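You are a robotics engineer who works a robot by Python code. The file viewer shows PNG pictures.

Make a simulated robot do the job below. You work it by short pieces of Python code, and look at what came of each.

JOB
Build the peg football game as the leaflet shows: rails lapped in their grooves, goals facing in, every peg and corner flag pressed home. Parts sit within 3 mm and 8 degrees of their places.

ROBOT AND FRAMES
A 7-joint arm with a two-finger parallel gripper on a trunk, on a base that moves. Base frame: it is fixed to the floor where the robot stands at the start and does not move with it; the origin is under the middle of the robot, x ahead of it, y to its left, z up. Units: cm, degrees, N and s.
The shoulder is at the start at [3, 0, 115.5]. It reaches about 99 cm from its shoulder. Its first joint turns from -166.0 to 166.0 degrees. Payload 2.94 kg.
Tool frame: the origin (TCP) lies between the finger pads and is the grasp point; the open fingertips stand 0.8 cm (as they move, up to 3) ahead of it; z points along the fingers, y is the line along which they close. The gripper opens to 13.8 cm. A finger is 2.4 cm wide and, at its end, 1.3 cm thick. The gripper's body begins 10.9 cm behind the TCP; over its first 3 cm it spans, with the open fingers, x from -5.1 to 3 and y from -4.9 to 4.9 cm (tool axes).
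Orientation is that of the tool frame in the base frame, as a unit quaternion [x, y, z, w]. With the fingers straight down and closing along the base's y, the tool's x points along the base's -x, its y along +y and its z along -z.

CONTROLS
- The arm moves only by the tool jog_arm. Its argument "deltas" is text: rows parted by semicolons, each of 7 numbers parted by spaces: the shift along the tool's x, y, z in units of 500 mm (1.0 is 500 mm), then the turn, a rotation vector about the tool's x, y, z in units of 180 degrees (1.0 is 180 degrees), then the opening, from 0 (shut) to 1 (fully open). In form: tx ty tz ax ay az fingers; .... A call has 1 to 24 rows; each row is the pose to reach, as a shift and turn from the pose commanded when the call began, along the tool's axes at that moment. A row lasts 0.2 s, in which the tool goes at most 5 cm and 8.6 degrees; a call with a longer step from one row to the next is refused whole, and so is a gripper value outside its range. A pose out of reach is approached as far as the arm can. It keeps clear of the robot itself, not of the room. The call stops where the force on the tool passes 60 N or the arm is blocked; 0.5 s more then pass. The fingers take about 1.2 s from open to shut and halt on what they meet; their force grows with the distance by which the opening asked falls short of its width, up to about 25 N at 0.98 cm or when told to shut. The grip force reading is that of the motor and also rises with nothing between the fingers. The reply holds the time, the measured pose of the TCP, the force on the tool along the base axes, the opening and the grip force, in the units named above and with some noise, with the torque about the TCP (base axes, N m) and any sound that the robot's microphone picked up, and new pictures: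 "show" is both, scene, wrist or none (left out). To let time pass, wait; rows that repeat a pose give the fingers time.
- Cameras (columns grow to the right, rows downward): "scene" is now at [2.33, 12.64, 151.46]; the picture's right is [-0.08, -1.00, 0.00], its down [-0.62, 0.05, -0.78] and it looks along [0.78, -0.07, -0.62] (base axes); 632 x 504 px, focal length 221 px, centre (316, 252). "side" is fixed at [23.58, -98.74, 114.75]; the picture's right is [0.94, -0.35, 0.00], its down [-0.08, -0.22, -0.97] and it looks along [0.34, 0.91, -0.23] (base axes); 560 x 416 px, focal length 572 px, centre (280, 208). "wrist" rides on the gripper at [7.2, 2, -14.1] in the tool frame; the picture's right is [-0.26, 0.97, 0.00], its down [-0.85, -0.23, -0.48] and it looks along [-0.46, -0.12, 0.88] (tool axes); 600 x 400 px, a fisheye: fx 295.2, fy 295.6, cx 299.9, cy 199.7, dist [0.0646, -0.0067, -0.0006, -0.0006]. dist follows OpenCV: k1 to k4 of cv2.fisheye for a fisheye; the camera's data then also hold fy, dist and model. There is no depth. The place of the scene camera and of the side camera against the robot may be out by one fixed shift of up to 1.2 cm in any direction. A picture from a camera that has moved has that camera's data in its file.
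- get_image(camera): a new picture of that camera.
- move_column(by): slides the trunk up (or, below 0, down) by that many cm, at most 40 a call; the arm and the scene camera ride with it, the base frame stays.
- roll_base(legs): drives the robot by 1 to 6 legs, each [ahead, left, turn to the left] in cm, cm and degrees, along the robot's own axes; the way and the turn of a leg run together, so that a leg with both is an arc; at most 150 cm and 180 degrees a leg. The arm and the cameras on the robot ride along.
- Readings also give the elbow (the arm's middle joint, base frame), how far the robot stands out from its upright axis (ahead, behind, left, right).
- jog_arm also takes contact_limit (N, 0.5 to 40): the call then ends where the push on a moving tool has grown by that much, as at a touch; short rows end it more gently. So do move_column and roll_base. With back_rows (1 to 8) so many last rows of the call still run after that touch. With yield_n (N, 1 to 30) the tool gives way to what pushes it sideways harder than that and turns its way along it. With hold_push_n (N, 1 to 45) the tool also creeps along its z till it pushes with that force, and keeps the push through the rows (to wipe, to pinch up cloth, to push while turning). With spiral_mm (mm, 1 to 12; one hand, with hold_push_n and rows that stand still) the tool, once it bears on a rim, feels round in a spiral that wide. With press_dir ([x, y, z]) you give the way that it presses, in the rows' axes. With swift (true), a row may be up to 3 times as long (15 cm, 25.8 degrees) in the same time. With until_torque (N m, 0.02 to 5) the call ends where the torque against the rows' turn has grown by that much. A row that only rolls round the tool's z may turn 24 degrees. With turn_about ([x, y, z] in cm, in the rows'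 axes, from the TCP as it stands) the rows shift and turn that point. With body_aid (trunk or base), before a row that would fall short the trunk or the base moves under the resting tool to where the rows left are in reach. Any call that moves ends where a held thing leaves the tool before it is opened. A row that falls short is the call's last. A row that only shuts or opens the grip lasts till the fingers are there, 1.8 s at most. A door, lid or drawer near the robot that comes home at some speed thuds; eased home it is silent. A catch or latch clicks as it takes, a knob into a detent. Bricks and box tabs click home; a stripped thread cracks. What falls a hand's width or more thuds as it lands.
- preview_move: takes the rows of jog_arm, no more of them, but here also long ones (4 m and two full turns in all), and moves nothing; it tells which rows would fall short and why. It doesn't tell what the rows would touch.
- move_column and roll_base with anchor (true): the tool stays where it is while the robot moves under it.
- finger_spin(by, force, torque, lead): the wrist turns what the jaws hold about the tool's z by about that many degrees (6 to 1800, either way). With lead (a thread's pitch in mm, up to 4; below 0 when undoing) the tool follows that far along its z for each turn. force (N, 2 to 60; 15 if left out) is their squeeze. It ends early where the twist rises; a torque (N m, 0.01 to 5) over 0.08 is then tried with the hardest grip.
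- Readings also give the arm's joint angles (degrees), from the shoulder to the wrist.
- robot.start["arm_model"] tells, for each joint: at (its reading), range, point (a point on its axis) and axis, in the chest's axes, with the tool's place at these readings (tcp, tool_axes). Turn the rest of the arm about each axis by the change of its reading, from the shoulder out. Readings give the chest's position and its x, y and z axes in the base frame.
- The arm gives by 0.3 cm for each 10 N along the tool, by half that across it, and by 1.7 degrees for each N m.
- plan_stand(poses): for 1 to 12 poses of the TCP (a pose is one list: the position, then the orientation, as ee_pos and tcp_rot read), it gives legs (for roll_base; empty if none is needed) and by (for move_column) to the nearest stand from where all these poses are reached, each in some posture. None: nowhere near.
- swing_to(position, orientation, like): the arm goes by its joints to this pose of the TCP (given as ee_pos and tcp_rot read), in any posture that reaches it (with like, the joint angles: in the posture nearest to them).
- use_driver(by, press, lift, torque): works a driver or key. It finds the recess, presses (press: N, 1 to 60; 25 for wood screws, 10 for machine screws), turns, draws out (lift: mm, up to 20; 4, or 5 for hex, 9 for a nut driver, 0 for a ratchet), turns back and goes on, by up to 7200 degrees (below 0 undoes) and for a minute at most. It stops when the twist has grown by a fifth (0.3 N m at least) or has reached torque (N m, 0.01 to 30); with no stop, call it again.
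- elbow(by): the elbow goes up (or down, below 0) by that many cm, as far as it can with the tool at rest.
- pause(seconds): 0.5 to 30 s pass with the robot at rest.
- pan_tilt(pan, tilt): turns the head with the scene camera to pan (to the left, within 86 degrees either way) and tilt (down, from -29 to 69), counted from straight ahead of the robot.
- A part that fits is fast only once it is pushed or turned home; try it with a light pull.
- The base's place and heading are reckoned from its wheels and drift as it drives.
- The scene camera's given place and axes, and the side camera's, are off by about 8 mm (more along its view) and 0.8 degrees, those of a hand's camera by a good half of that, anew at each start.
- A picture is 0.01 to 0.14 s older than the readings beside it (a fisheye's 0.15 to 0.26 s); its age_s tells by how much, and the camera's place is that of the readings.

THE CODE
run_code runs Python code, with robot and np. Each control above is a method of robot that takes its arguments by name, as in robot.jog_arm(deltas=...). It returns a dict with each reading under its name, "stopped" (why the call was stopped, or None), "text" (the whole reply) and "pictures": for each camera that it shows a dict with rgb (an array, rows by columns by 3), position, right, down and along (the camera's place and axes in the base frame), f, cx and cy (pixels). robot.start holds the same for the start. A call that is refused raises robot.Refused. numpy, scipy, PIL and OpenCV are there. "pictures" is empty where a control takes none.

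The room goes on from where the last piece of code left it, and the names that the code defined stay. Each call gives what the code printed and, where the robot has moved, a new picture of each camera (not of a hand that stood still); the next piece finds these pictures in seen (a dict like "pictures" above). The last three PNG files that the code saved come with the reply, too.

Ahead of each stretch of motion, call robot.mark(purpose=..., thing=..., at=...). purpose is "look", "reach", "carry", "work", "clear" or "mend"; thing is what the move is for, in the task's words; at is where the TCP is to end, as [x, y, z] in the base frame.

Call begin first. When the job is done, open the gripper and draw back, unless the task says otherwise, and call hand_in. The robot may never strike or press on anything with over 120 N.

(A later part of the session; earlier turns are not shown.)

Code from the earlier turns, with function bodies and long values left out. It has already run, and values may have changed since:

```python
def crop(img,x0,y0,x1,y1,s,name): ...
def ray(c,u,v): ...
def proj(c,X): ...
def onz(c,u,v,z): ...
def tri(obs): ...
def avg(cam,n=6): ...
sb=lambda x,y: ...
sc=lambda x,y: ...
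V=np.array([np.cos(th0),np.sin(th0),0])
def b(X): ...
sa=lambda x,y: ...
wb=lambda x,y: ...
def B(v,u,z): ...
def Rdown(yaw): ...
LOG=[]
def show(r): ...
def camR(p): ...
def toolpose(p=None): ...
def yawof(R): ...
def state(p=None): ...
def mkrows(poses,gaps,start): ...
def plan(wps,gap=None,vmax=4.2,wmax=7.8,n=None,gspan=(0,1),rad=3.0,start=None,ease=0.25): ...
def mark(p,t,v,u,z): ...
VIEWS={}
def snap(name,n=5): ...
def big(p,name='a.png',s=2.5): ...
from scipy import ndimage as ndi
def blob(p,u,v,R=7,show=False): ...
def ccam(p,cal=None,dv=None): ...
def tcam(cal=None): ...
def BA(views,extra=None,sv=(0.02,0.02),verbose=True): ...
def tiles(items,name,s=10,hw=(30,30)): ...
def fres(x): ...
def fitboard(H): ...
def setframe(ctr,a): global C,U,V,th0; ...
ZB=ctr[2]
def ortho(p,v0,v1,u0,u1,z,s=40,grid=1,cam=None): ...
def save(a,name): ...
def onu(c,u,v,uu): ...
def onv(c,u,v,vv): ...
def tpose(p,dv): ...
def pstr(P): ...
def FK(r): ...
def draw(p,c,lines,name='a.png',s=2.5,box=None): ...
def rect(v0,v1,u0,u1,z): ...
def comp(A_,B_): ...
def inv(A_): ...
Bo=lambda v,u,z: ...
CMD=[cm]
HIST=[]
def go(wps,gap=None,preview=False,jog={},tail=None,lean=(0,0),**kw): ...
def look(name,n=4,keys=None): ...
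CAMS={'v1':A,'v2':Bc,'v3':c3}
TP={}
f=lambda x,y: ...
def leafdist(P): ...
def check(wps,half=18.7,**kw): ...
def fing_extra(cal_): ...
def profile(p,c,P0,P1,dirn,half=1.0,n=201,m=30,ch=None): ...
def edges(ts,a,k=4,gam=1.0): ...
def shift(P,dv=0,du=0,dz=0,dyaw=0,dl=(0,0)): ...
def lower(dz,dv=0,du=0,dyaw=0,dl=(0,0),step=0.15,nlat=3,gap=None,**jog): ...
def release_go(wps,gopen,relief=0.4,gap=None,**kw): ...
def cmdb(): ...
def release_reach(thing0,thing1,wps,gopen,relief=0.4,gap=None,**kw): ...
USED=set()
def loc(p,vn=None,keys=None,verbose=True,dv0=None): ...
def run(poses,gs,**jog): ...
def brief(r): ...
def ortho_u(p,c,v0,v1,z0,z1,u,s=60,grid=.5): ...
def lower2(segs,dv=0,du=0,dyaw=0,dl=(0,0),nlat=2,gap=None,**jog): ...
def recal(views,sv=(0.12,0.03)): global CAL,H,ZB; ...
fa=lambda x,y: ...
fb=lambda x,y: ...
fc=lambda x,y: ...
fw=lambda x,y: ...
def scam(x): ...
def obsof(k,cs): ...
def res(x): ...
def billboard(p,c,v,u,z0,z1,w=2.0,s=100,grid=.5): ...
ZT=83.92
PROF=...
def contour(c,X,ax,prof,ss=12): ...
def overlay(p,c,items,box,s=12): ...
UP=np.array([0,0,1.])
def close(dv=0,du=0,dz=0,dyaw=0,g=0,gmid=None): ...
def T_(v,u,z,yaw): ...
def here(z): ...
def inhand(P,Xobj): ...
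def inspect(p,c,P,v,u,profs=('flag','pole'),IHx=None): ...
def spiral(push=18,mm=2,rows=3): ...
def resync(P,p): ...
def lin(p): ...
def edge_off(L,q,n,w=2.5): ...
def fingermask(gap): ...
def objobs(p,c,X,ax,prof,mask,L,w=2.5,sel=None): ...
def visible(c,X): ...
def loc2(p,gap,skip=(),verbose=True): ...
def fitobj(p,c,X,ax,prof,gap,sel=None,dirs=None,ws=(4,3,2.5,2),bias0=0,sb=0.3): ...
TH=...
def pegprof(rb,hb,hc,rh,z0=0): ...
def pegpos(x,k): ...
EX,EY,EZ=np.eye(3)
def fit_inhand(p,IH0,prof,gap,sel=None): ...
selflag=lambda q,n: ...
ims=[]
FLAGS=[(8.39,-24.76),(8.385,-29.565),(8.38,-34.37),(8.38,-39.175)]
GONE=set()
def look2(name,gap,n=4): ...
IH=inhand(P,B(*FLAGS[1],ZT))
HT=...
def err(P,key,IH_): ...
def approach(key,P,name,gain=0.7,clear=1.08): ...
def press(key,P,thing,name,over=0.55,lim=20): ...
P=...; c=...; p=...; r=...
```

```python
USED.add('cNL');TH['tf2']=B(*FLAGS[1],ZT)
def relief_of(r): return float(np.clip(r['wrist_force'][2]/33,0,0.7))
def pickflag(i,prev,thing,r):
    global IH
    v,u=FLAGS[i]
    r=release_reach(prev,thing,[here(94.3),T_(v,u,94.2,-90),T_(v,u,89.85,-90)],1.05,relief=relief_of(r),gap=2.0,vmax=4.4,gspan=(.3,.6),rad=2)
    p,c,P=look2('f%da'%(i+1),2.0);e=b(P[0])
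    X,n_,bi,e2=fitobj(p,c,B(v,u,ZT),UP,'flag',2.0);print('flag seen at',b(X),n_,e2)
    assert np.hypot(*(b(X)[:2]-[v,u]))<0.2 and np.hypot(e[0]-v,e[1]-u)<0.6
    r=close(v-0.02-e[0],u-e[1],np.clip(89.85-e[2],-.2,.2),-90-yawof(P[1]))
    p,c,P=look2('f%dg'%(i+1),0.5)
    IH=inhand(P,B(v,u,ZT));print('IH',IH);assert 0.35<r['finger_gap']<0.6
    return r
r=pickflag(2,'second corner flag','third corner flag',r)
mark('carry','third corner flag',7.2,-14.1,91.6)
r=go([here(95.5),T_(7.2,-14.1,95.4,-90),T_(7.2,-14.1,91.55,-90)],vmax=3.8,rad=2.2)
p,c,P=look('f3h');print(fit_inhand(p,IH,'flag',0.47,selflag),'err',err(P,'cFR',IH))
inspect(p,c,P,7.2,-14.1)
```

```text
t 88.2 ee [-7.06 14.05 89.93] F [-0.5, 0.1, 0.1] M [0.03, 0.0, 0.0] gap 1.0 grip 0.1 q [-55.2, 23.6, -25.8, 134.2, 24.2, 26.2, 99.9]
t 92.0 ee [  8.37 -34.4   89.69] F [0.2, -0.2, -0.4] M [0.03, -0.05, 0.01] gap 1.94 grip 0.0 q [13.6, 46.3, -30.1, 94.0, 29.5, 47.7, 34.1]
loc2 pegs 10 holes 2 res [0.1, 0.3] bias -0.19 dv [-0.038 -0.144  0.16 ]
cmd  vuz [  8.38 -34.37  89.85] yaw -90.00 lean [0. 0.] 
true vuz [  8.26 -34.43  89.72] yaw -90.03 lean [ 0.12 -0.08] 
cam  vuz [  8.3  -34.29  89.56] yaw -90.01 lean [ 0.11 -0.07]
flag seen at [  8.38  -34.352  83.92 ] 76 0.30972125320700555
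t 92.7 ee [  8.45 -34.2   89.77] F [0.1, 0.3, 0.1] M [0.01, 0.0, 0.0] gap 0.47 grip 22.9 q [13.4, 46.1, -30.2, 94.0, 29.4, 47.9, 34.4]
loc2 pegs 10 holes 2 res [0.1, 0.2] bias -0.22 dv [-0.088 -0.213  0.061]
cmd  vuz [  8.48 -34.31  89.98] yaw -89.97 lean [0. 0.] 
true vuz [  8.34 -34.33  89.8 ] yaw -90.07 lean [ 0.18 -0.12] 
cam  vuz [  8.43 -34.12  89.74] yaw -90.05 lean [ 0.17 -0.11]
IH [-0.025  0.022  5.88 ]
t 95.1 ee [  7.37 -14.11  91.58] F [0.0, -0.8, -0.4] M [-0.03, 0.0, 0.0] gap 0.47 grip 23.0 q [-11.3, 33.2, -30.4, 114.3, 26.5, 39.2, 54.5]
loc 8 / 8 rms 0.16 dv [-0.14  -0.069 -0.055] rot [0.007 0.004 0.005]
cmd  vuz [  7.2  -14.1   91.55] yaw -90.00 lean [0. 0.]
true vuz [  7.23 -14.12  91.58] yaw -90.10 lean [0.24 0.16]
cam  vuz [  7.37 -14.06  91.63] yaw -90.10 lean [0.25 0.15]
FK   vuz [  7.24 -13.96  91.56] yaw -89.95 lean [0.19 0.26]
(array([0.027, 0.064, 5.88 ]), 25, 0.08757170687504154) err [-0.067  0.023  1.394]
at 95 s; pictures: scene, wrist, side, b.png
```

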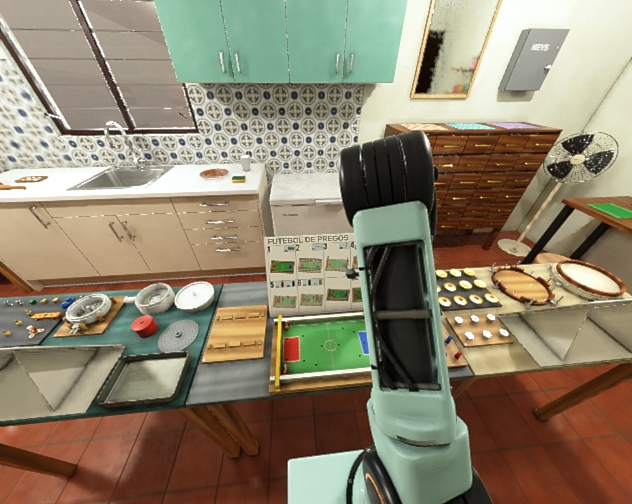

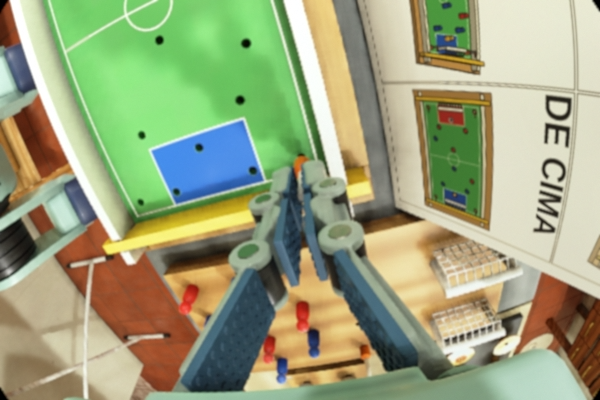

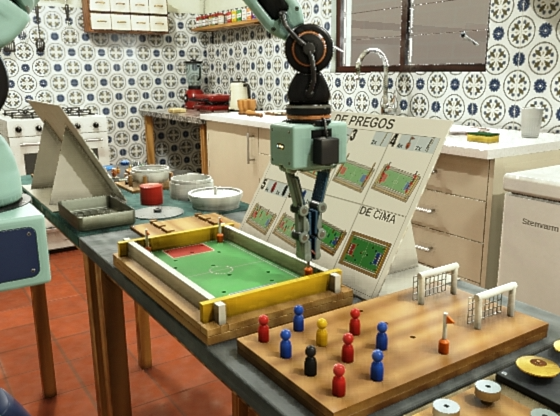

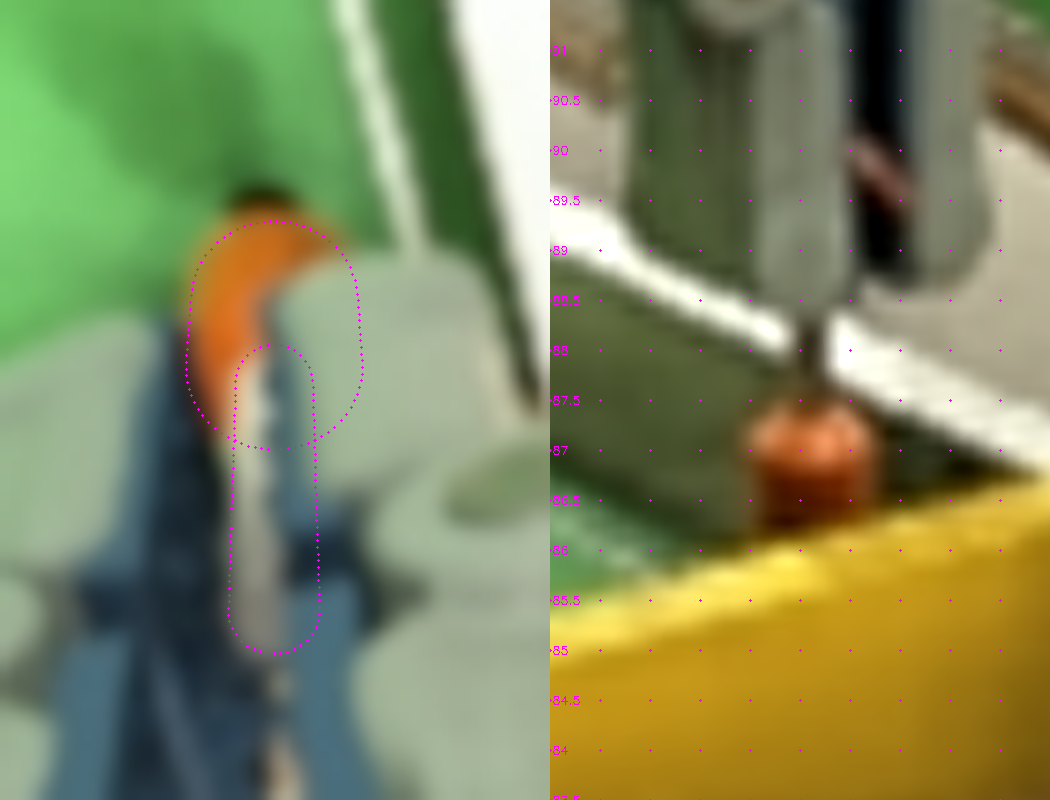

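```python
IH[0]=0.015
p,c,P=approach('cFR',P,'f3i',gain=0.5)
if np.hypot(*err(P,'cFR',IH)[:2])<0.25:
    r,p,c,P=press('cFR',P,'third corner flag','f3j')
inspect(p,c,P,7.2,-14.1)
```

```text
t 95.9 ee [  7.29 -13.98  91.18] F [-0.2, 0.3, -0.5] M [0.06, -0.01, -0.01] gap 0.47 grip 23.2 q [-11.2, 33.5, -30.0, 114.6, 26.8, 38.6, 54.3]
loc 8 / 8 rms 0.16 dv [-0.076 -0.132 -0.071] rot [ 0.004  0.004 -0.007]
cmd  vuz [  7.17 -14.11  91.24] yaw -90.00 lean [0. 0.]
true vuz [  7.17 -14.07  91.18] yaw -90.05 lean [0.17 0.18]
cam  vuz [  7.24 -13.94  91.25] yaw -90.04 lean [0.17 0.17]
FK   vuz [  7.14 -13.78  91.17] yaw -89.84 lean [0.17 0.29]
err [ 0.005 -0.076  0.998]
t 98.8 ee [  7.35 -14.04  90.2 ] F [-2.1, 0.9, 14.9] M [-0.01, 0.11, 0.0] gap 0.47 grip 23.1 q [-10.1, 35.1, -29.1, 114.1, 27.8, 37.7, 53.4]
  >> heard: snap
loc 6 / 8 rms 0.17 dv [ 0.079 -0.119 -0.111] rot [0.01  0.001 0.015]
cmd  vuz [  7.17 -14.18  89.69] yaw -90.00 lean [0. 0.]
true vuz [  7.24 -14.2   90.11] yaw -90.09 lean [0.15 0.21]
cam  vuz [  7.16 -14.09  90.22] yaw -90.11 lean [0.15 0.2 ]
FK   vuz [  7.32 -14.12  90.1 ] yaw -89.95 lean [0.14 0.31]
err [-0.068  0.057 -0.075]
at 99 s; pictures: scene, wrist, side, b.png
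```

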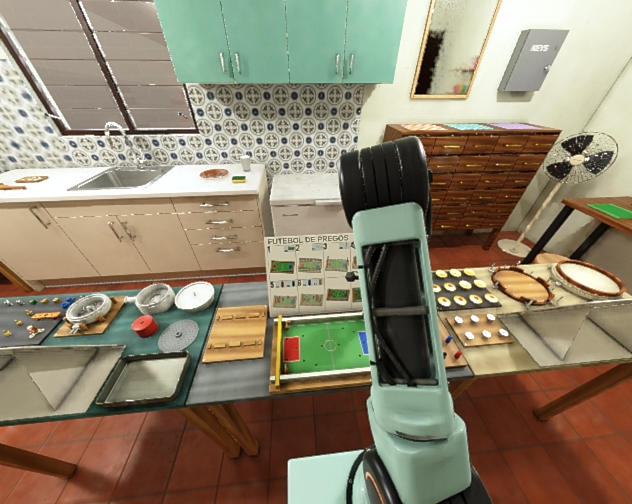

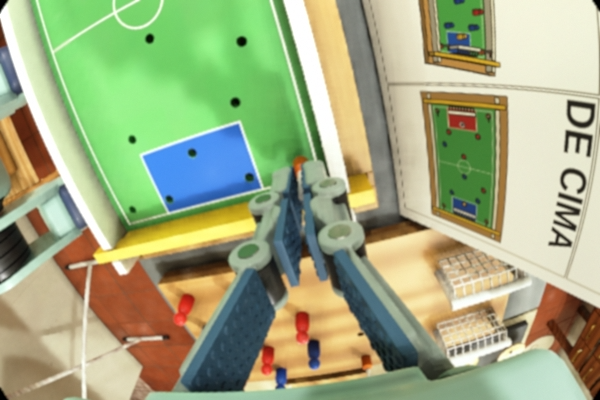

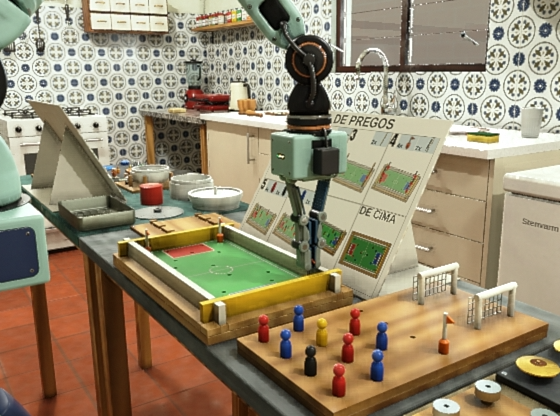

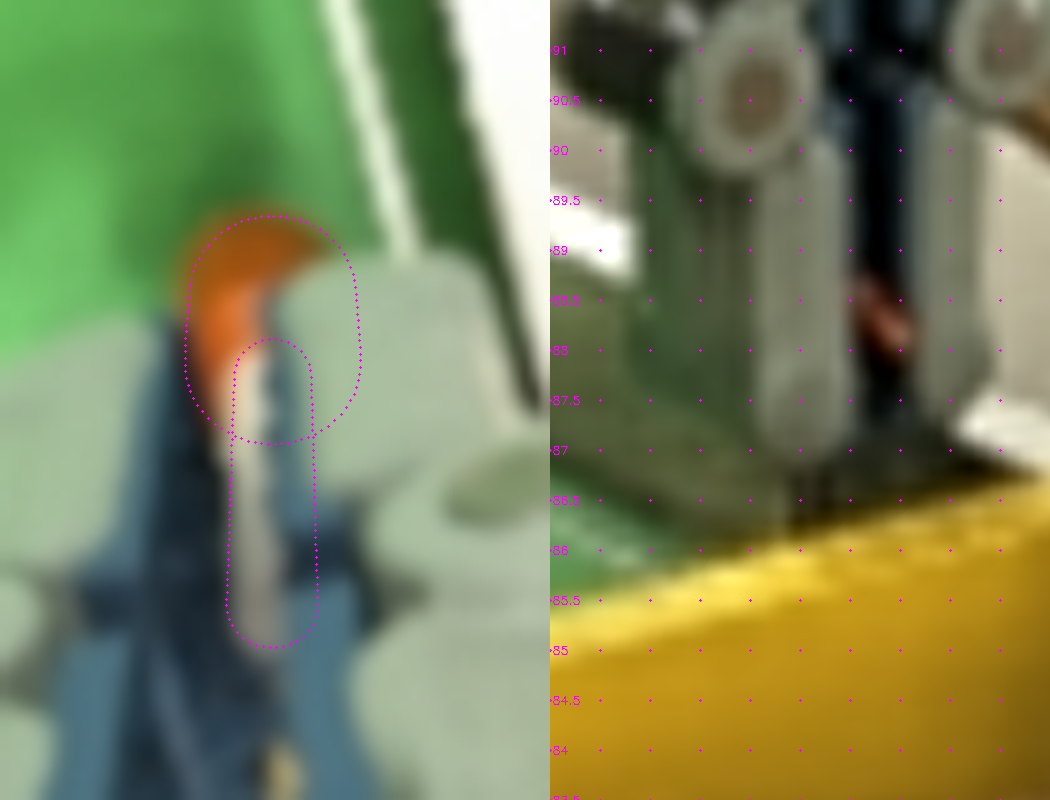

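```python
USED.add('cFR');TH['tf3']=B(*FLAGS[2],ZT)
r=pickflag(3,'third corner flag','fourth corner flag',r)
mark('carry','fourth corner flag',-7.2,-14.1,91.5)
r=go([here(95.6),T_(-7.2,-14.1,95.4,-90),T_(-7.2,-14.1,91.5,-90)],vmax=4.0,rad=2.2)
p,c,P=look('f4h');X,n_,e_=fit_inhand(p,IH,'flag',0.47,selflag);print(X,n_,e_,'err',err(P,'cNR',IH))
if abs(X[0]-IH[0])<0.12: IH[0]=(IH[0]+X[0])/2
p,c,P=approach('cNR',P,'f4i',gain=0.5)
if np.hypot(*err(P,'cNR',IH)[:2])<0.25:
    r,p,c,P=press('cNR',P,'fourth corner flag','f4j')
inspect(p,c,P,-7.2,-14.1)
```

```text
t 99.6 ee [  7.38 -14.01  89.9 ] F [0.3, 0.2, 0.8] M [-0.02, 0.01, -0.01] gap 1.02 grip 0.3 q [-10.0, 35.0, -28.9, 114.4, 27.9, 37.3, 53.2]
t 101.9 ee [  8.43 -39.08  89.81] F [0.0, 0.2, 0.3] M [-0.01, -0.01, 0.0] gap 1.94 grip 0.0 q [19.4, 49.6, -29.6, 86.7, 29.3, 51.5, 31.4]
loc2 pegs 10 holes 2 res [0.2, 0.6] bias -0.18 dv [-0.185 -0.132 -0.166]
cmd  vuz [  8.38 -39.17  89.85] yaw -90.00 lean [0. 0.] 
true vuz [  8.33 -39.18  89.7 ] yaw -89.86 lean [0.33 0.24] 
cam  vuz [  8.52 -39.05  89.87] yaw -89.82 lean [0.32 0.25]
flag seen at [  8.399 -39.166  83.92 ] 91 0.14193632817343232
t 102.6 ee [  8.55 -39.04  89.86] F [0.2, 0.4, 0.3] M [0.0, -0.04, -0.03] gap 0.5 grip 22.6 q [19.3, 49.5, -29.7, 86.7, 29.3, 51.6, 31.9]
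loc2 pegs 10 holes 2 res [0.4, 0.3] bias -0.18 dv [-0.097 -0.063 -0.182]
cmd  vuz [  8.41 -39.17  90.  ] yaw -90.14 lean [0. 0.] 
true vuz [  8.32 -39.17  89.85] yaw -90.43 lean [0.35 0.13] 
cam  vuz [  8.42 -39.11  90.03] yaw -90.43 lean [0.34 0.13]
IH [-0.014  0.02   5.93 ]
t 105.5 ee [ -7.   -14.09  91.49] F [-1.1, -0.4, 0.0] M [-0.03, 0.04, 0.01] gap 0.5 grip 23.3 q [-10.2, 17.9, -32.2, 140.3, 22.7, 26.0, 49.2]
loc 5 / 5 rms 0.1 dv [-0.067 -0.112 -0.063] rot [ 0.001 -0.     0.003]
cmd  vuz [ -7.2 -14.1  91.5] yaw -90.00 lean [0. 0.]
true vuz [ -7.12 -14.13  91.33] yaw -90.15 lean [0.18 0.2 ]
cam  vuz [ -7.05 -14.02  91.39] yaw -90.15 lean [0.18 0.2 ]
FK   vuz [ -6.84 -14.07  91.53] yaw -90.02 lean [0.28 0.23]
[-0.014  0.105  5.93 ] 28 0.13673312318147085 err [-0.128  0.014  1.092]
t 106.0 ee [ -7.18 -14.12  91.27] F [0.1, 0.1, 0.0] M [0.0, 0.05, 0.01] gap 0.5 grip 22.9 q [-9.7, 18.2, -31.9, 140.4, 23.1, 25.7, 48.6]
loc 5 / 5 rms 0.12 dv [ 0.016  0.066 -0.   ] rot [ 0.002 -0.001  0.009]
cmd  vuz [ -7.23 -14.1   91.35] yaw -90.00 lean [0. 0.]
true vuz [ -7.1  -14.12  91.34] yaw -90.12 lean [0.2  0.15]
cam  vuz [ -7.12 -14.18  91.35] yaw -90.13 lean [0.2  0.14]
FK   vuz [ -6.93 -14.17  91.33] yaw -90.01 lean [0.21 0.24]
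err [-0.146  0.005  1.111]
t 109.0 ee [ -7.11 -14.15  90.06] F [-0.1, 0.0, 17.7] M [-0.01, 0.04, -0.01] gap 0.5 grip 23.0 q [-7.2, 20.2, -29.2, 140.9, 26.3, 23.2, 45.7]
  >> heard: snap
loc 5 / 5 rms 0.16 dv [-0.104 -0.02  -0.04 ] rot [ 0.002 -0.001  0.01 ]
cmd  vuz [ -7.38 -14.09  89.69] yaw -90.00 lean [0. 0.]
true vuz [ -7.27 -14.12  90.11] yaw -90.25 lean [0.44 0.14]
cam  vuz [ -7.17 -14.1   90.15] yaw -90.26 lean [0.44 0.14]
FK   vuz [ -7.16 -14.07  90.07] yaw -90.08 lean [0.42 0.23]
err [-0.001  0.008 -0.126]
at 109 s; pictures: scene, wrist, side, b.png
```

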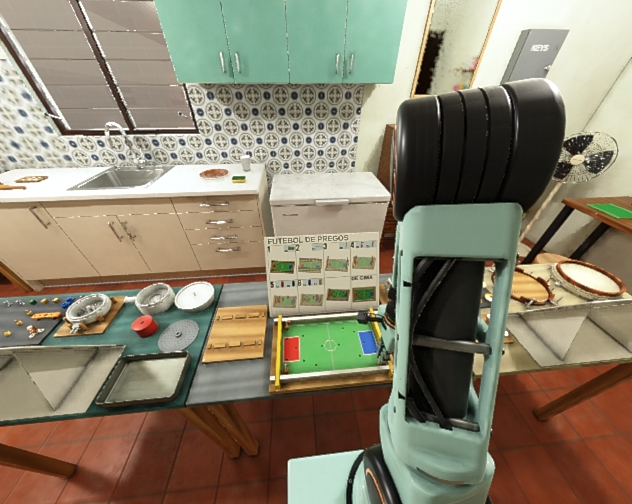

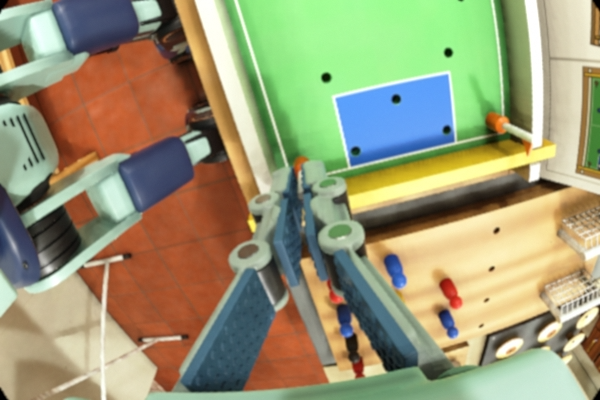

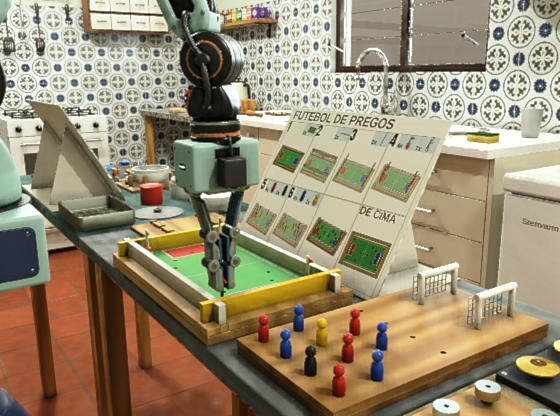

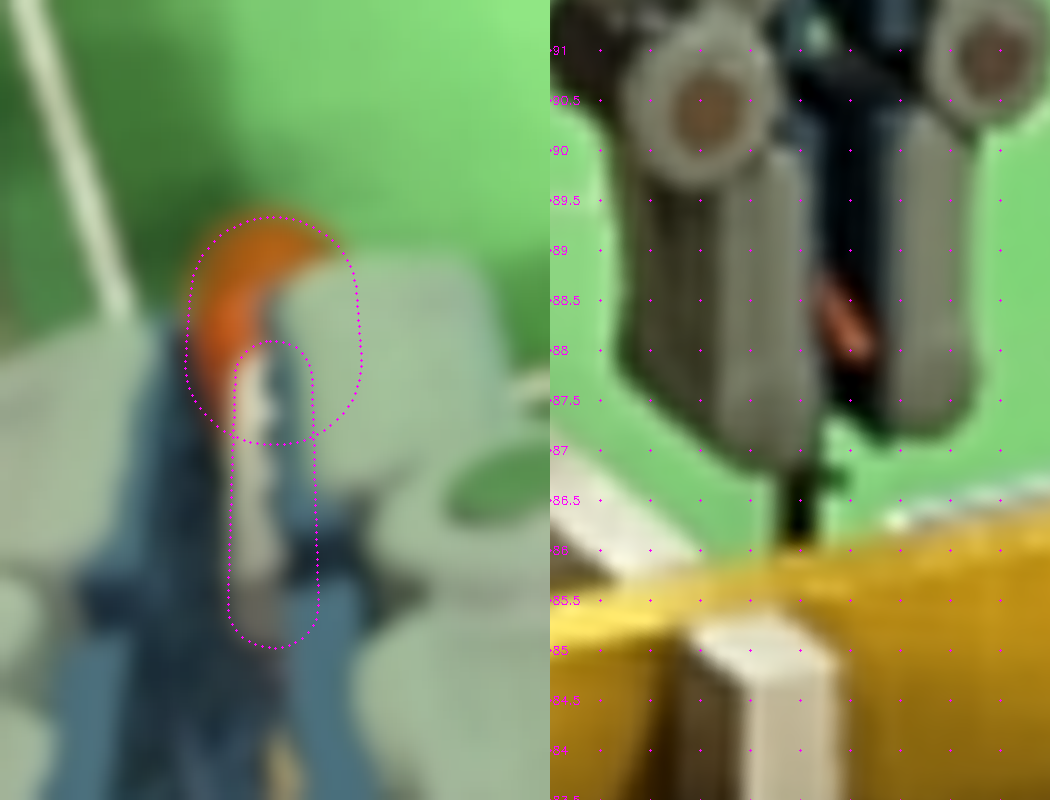

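```python
USED.add('cNR');TH['tf4']=B(*FLAGS[3],ZT)
PROF['post']=[(0,.4),(4.3,.4)];PROF['bar']=[(-3.8,.4),(3.8,.4)]
def goalitems(v,u,z=ZT,zc=88.25): return [(B(v-3.41,u,z),UP,'post'),(B(v+3.41,u,z),UP,'post'),(B(v,u,zc),V,'bar')]
G=[(20.35,-27.65),(20.35,-37.2)]
its=goalitems(*G[0])+goalitems(*G[1])
a=overlay(VIEWS['f1a'],CAMS['f1a'],its,(405,125,555,325),5)
b_=overlay(VIEWS['f3a'],CAMS['f3a'],its,(390,0,560,200),5)
save(np.hstack([a,b_]),'a.png')
a=overlay(VIEWS['f4a'],CAMS['f4a'],its,(390,0,570,170),6)
save(a,'b.png')
```

```text
at 109 s; pictures: a.png, b.png
```

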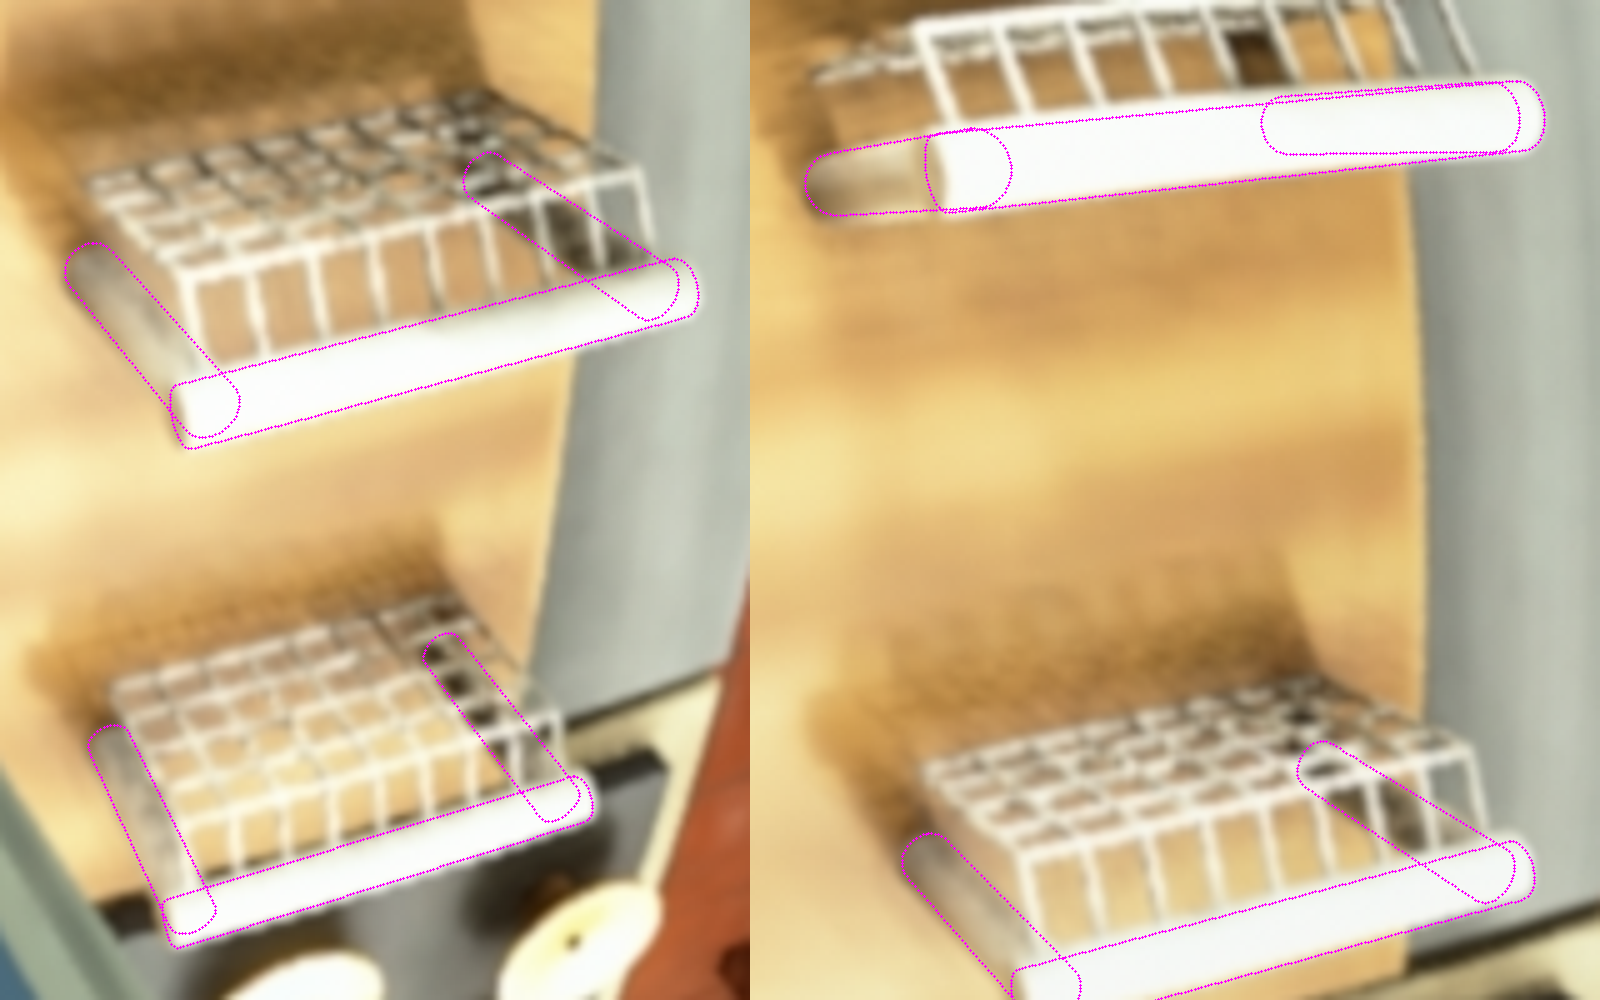

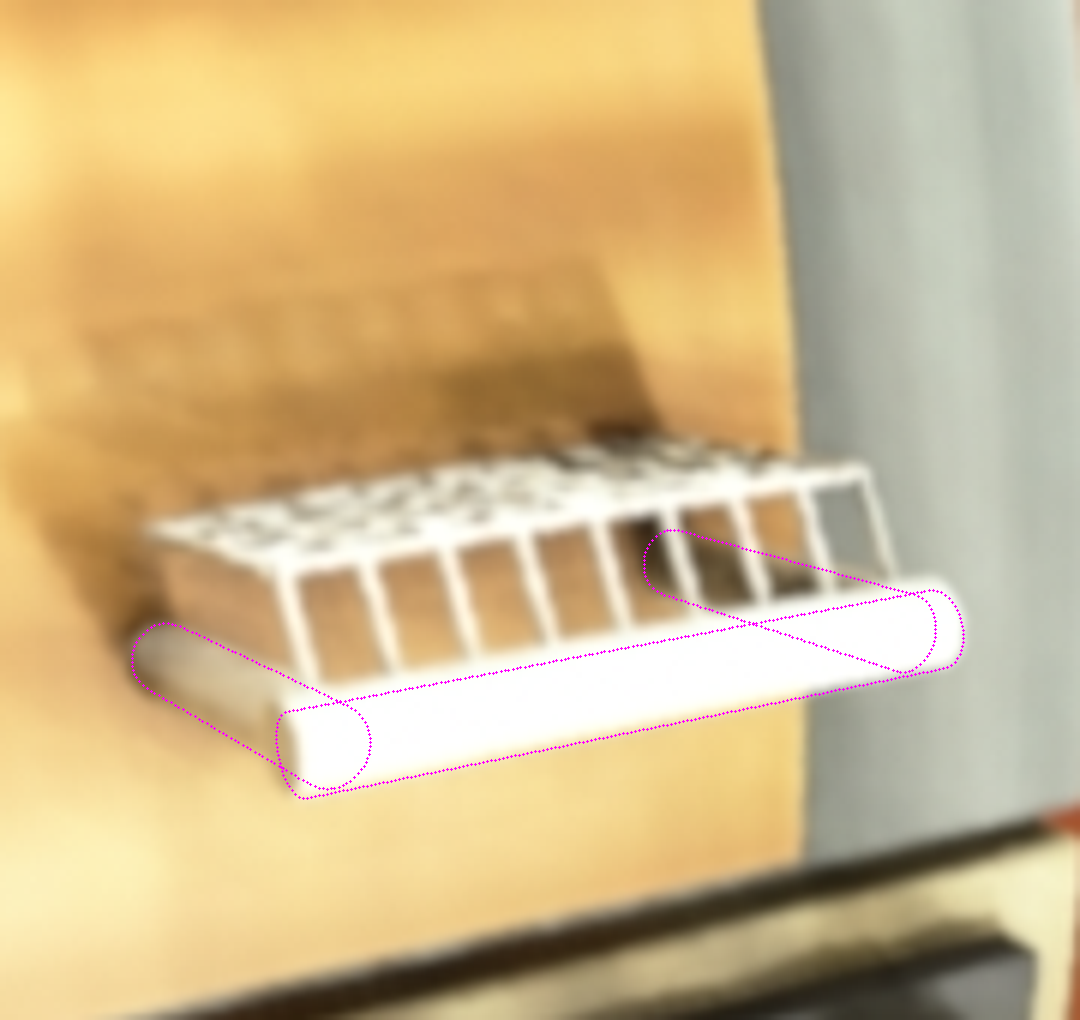

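```python
G=[(20.38,-27.64),(20.38,-37.18)]
wps=[here(94.3),T_(20.35,-37.2,94.3,-90),T_(20.35,-37.2,88.85,-90)]
go(wps,preview=True)
r=release_reach('fourth corner flag','first goal',wps,1.05,relief=relief_of(r),gap=9.2,vmax=4.2,gspan=(.25,.7),rad=2.2)
p,c,P=look2('G2a',9.2)
its=goalitems(*G[0])+goalitems(*G[1])
save(overlay(p,c,its,(180,110,440,260),6),'a.png');big(p,'b.png',2)
```

```text
13 every row is in reach
t 109.7 ee [ -7.32 -14.01  89.99] F [0.5, -0.3, 0.8] M [0.01, -0.02, -0.01] gap 1.02 grip 0.1 q [-9.3, 20.7, -31.2, 140.9, 27.8, 23.8, 44.5]
t 112.8 ee [ 20.46 -37.13  88.59] F [0.5, -0.7, 0.0] M [0.02, -0.03, 0.03] gap 9.19 grip 0.1 q [17.7, 63.9, -28.5, 58.2, 28.8, 64.1, 45.8]
loc2 pegs 8 holes 3 res [0.0, 0.2, 0.4] bias -0.2 dv [-0.157 -0.107 -0.143]
cmd  vuz [ 20.35 -37.2   88.85] yaw -90.00 lean [0. 0.] 
true vuz [ 20.45 -37.28  88.6 ] yaw -89.99 lean [-0.03  0.19] 
cam  vuz [ 20.61 -37.17  88.75] yaw -89.99 lean [-0.04  0.19]
at 113 s; pictures: scene, wrist, side, a.png, b.png
```

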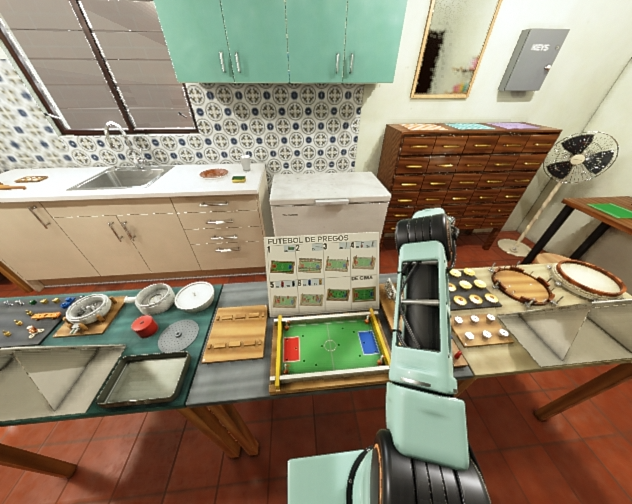

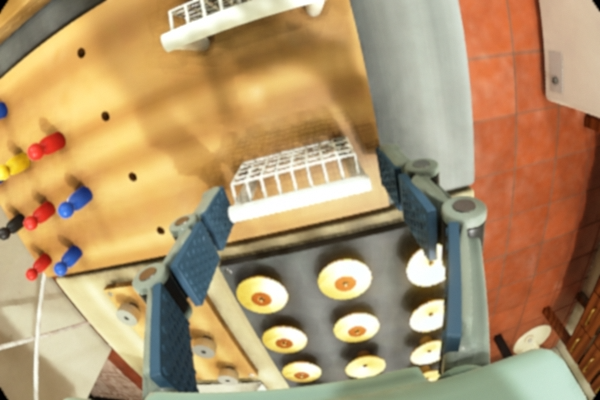

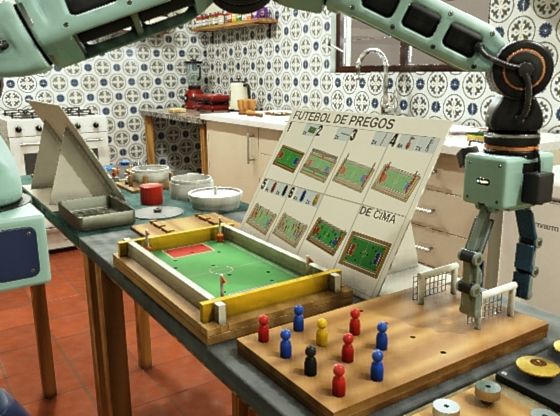

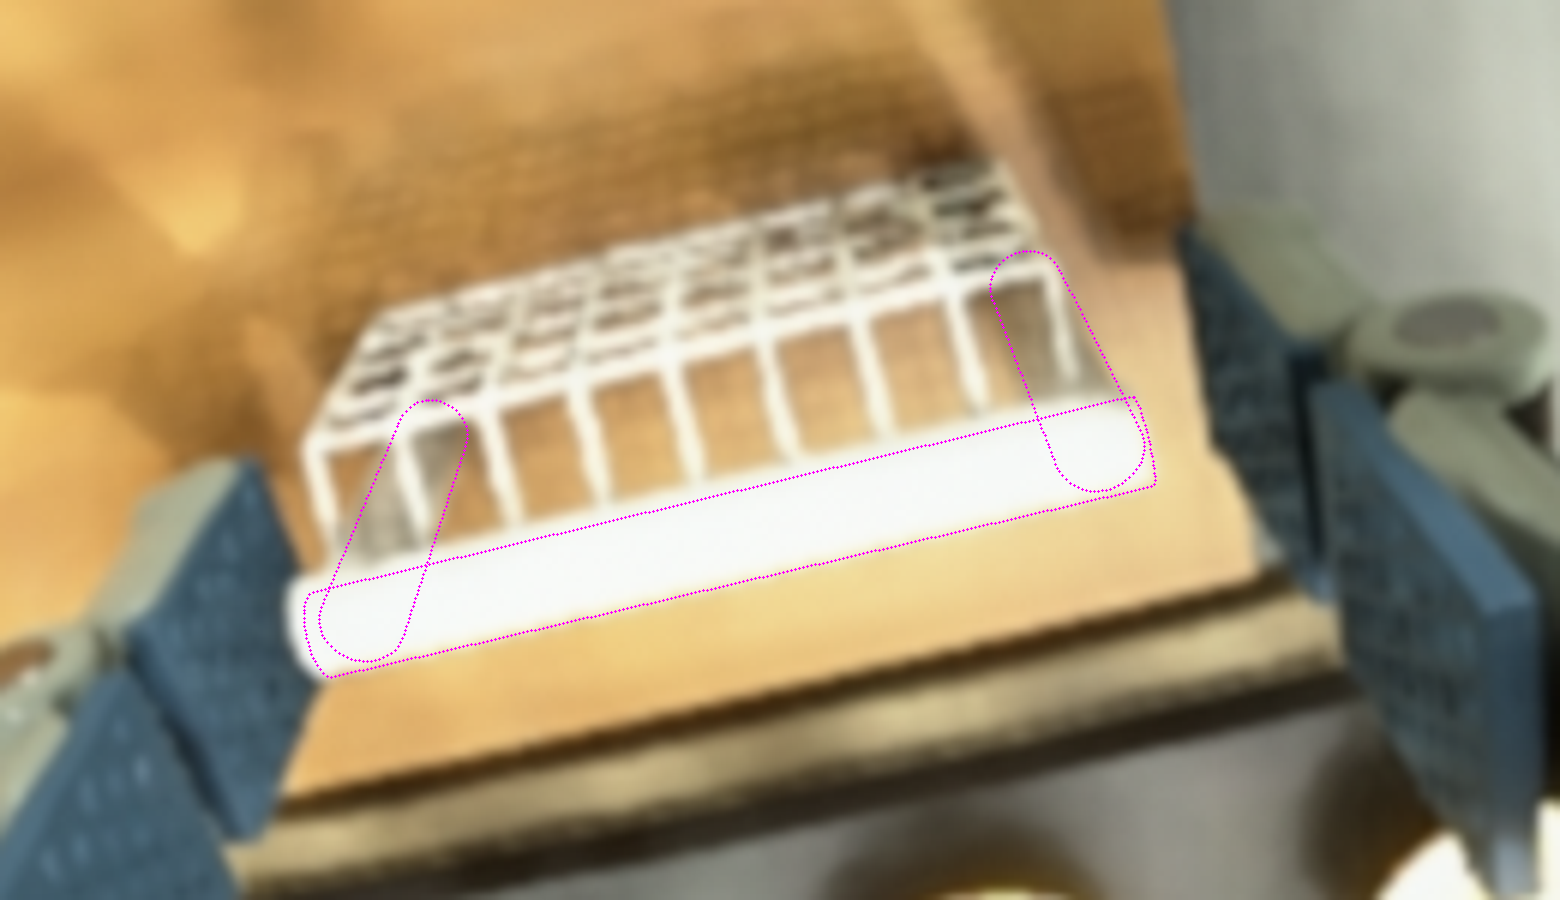

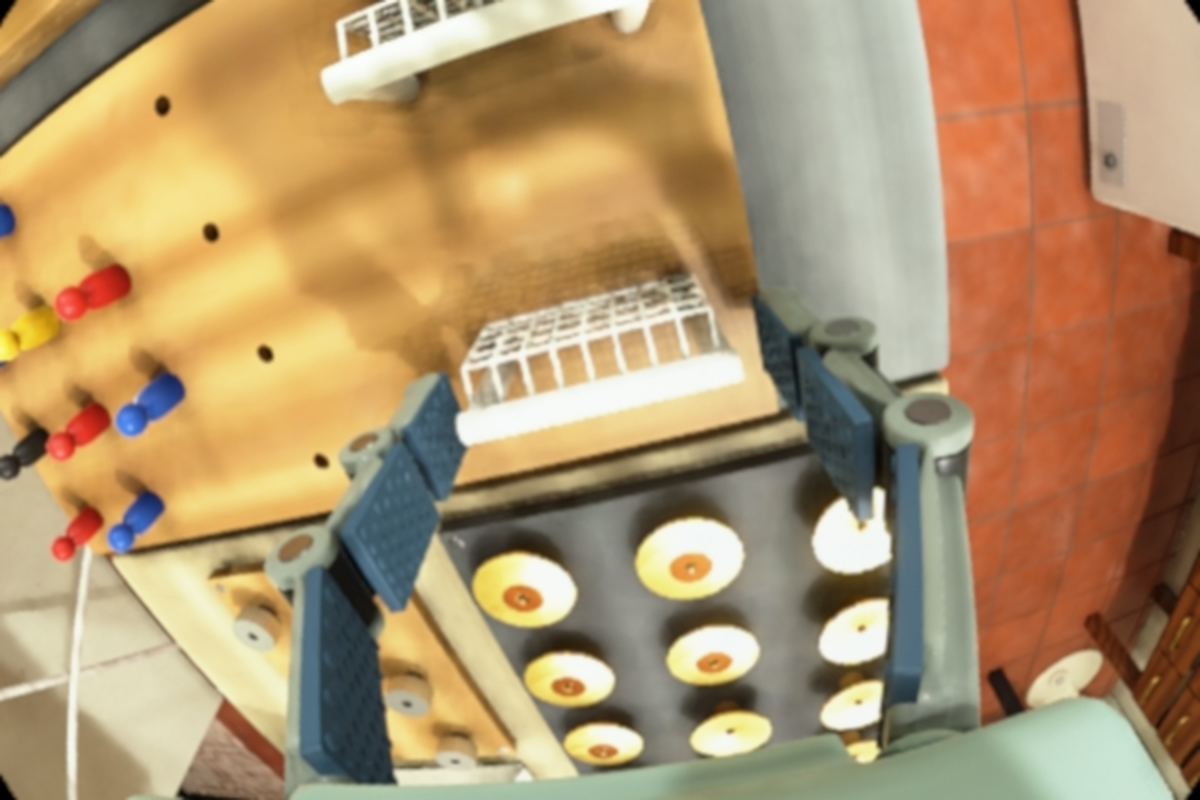

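```python
r=close(-0.15,0.13,0.35,0.0,gmid=8.6)
p,c,P=look2('G2g',7.6)
save(overlay(p,c,its,(180,110,440,260),6),'a.png')
D2=avg('side');crop(D2['rgb'],400,230,550,350,8,'b.png')
```

```text
t 113.8 ee [ 20.47 -36.95  89.02] F [0.2, 0.7, -0.4] M [0.04, -0.01, 0.01] gap 7.66 grip 24.9 q [17.5, 63.3, -28.6, 58.9, 28.7, 64.0, 45.7]
loc2 pegs 8 holes 4 res [0.2, 0.2, 0.5, 0.6] bias -0.2 dv [-0.126 -0.231  0.005]
cmd  vuz [ 20.2  -37.07  89.2 ] yaw -90.00 lean [0. 0.] 
true vuz [ 20.32 -37.15  88.92] yaw -90.05 lean [-0.04  0.25] 
cam  vuz [ 20.44 -36.92  88.91] yaw -90.05 lean [-0.05  0.25]
at 114 s; pictures: scene, wrist, side, a.png, b.png
```

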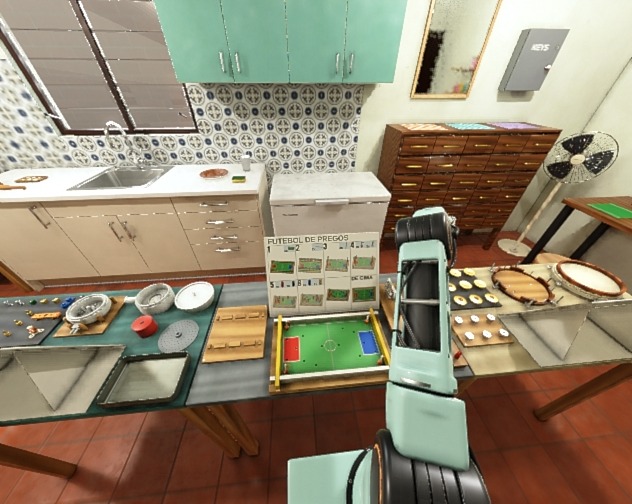

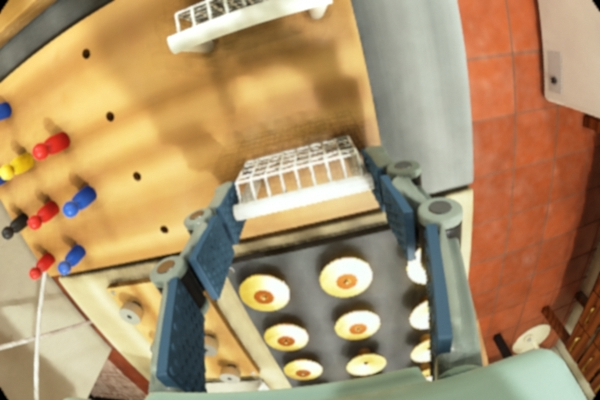

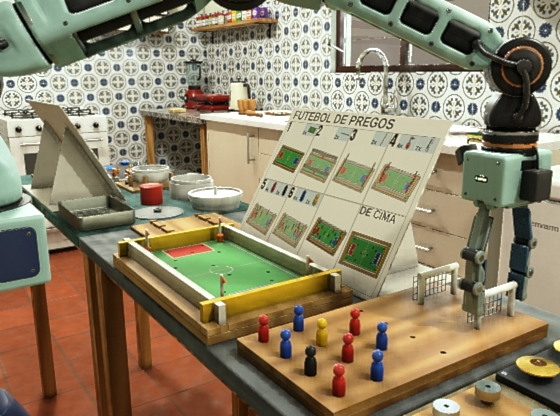

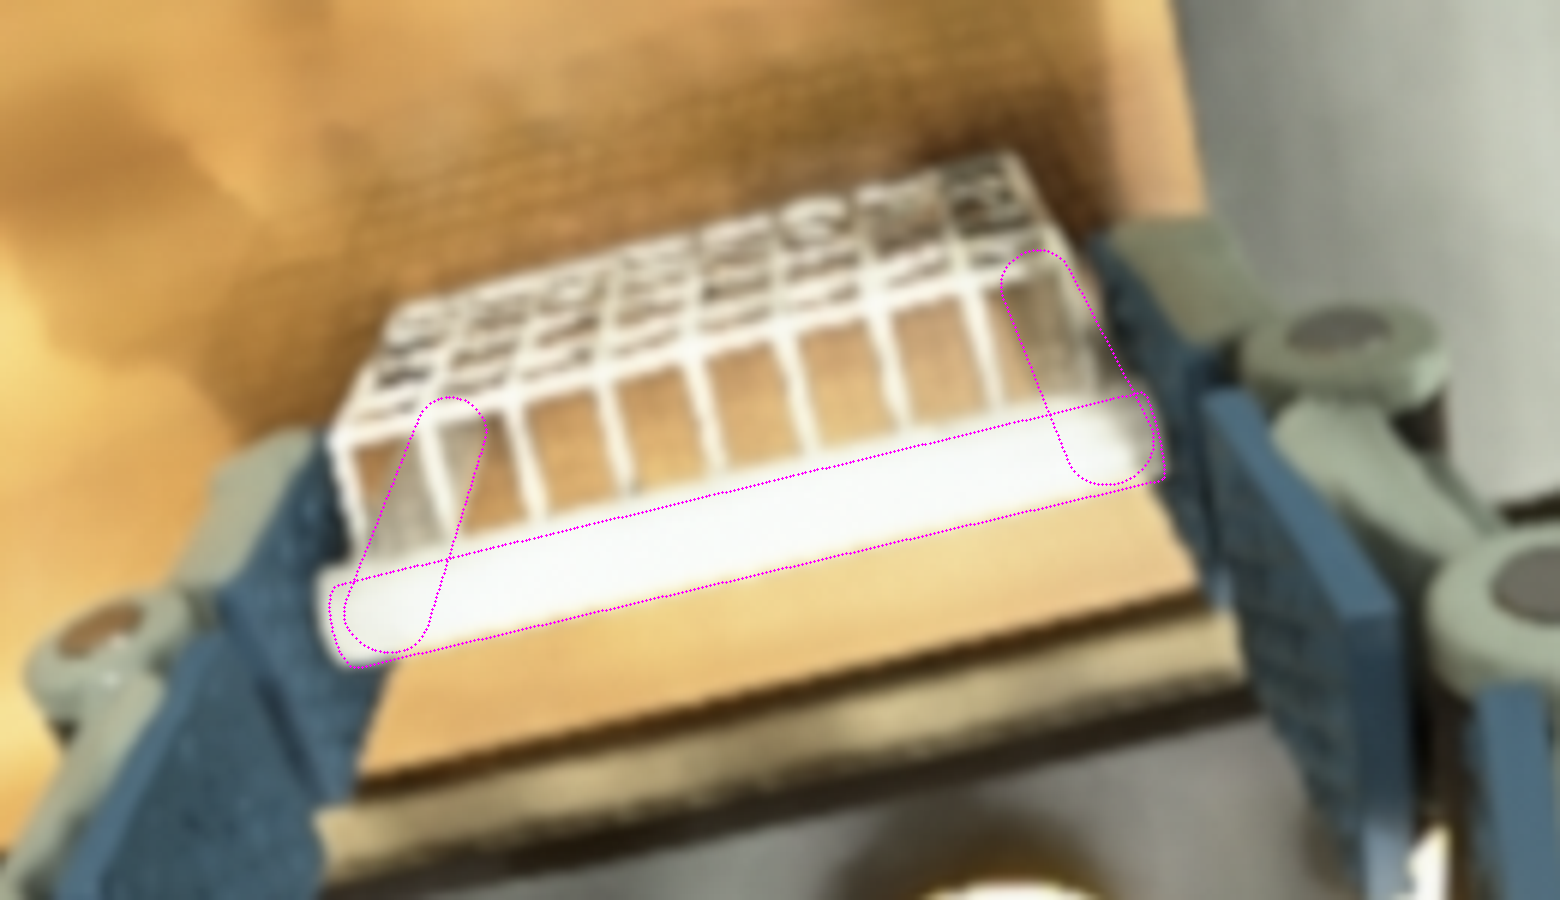

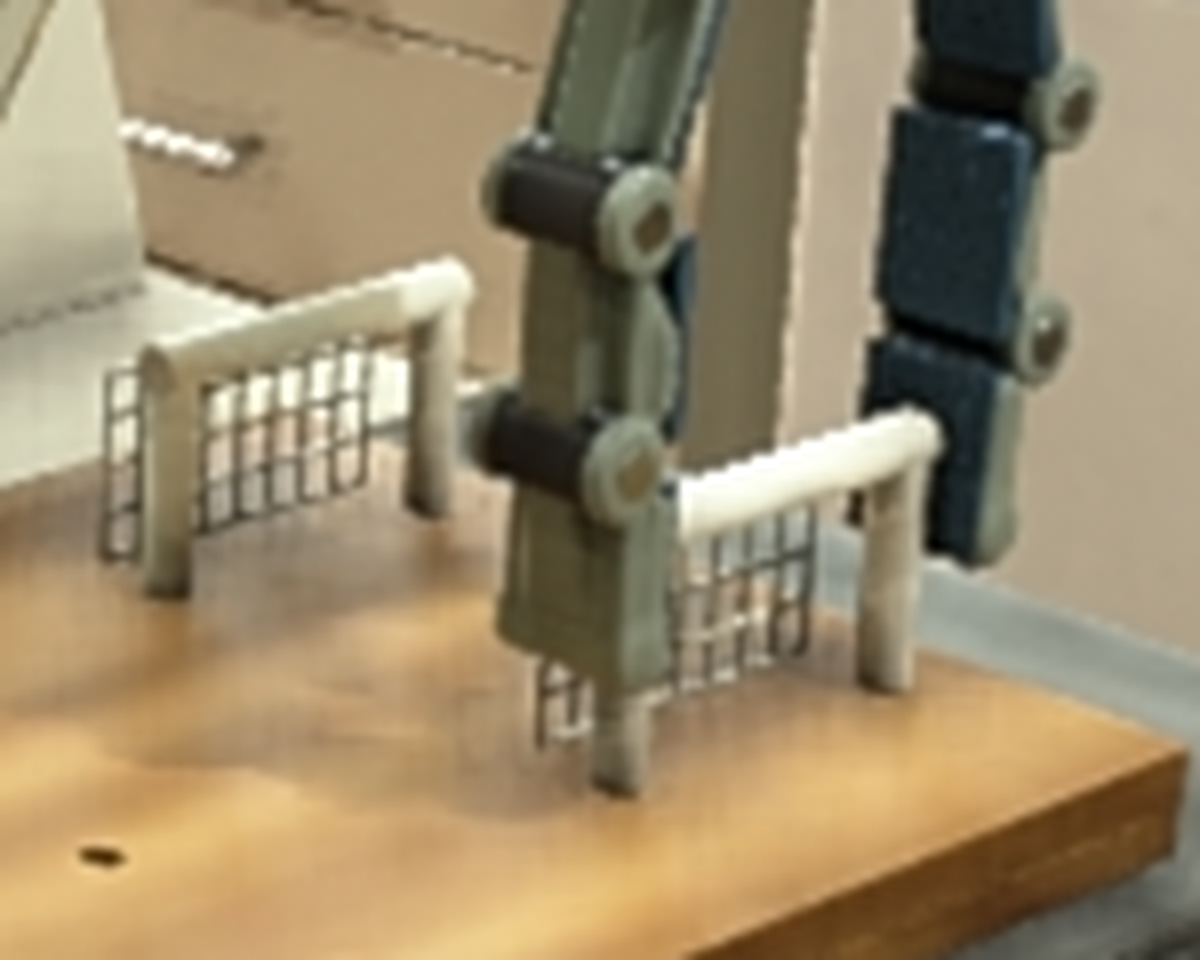

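```python
def barfit(p,zt):
    tcm=tcam();out=[]
    for y in (-2.6,-0.9,0.9,2.6):
        ts,a=profile(p,tcm,np.array([0,y-.5,zt]),np.array([0,y+.5,zt]),EX,half=0.9,n=181)
        a=(np.clip(a,0,255)/255)**2.2;g=ndi.gaussian_filter1d(a[:,2],2,order=1)
        lo=ts[np.argmax(g*(ts<0))];hi=ts[np.argmin(g*(ts>0))];out.append((y,(lo+hi)/2,hi-lo))
    out=np.array(out);k=np.polyfit(out[:,0],out[:,1],1)
    return k[1],np.degrees(k[0]),out[:,2].mean(),out[:,1]
for vn in ('G2a','G2g'):
    zt=b(TP[vn][0])[2]-88.25;x,ang,w,o=barfit(VIEWS[vn],zt);print(vn,zt,x,ang,w,o,b(TP[vn][0]+TP[vn][1].apply([x,0,zt])))
wps=[here(96.3),T_(9,-30,96.5,-10),T_(0,-14.1,96.2,90),T_(0,-14.1,90.7,90)]
go(wps,preview=True,wmax=8.3)
```

```text
G2a 0.3541648113479141 0.17125000000000007 -0.01702978915514394 1.0025 [0.17  0.175 0.17  0.17 ] [ 20.452 -37.105  88.251]
G2g 0.6657198321039601 0.05624999999999998 0.04919716867041403 0.9924999999999999 [0.05  0.06  0.06  0.055] [ 20.318 -37.089  88.25 ]
30 every row is in reach
at 114 s; pictures: scene, wrist, side
```

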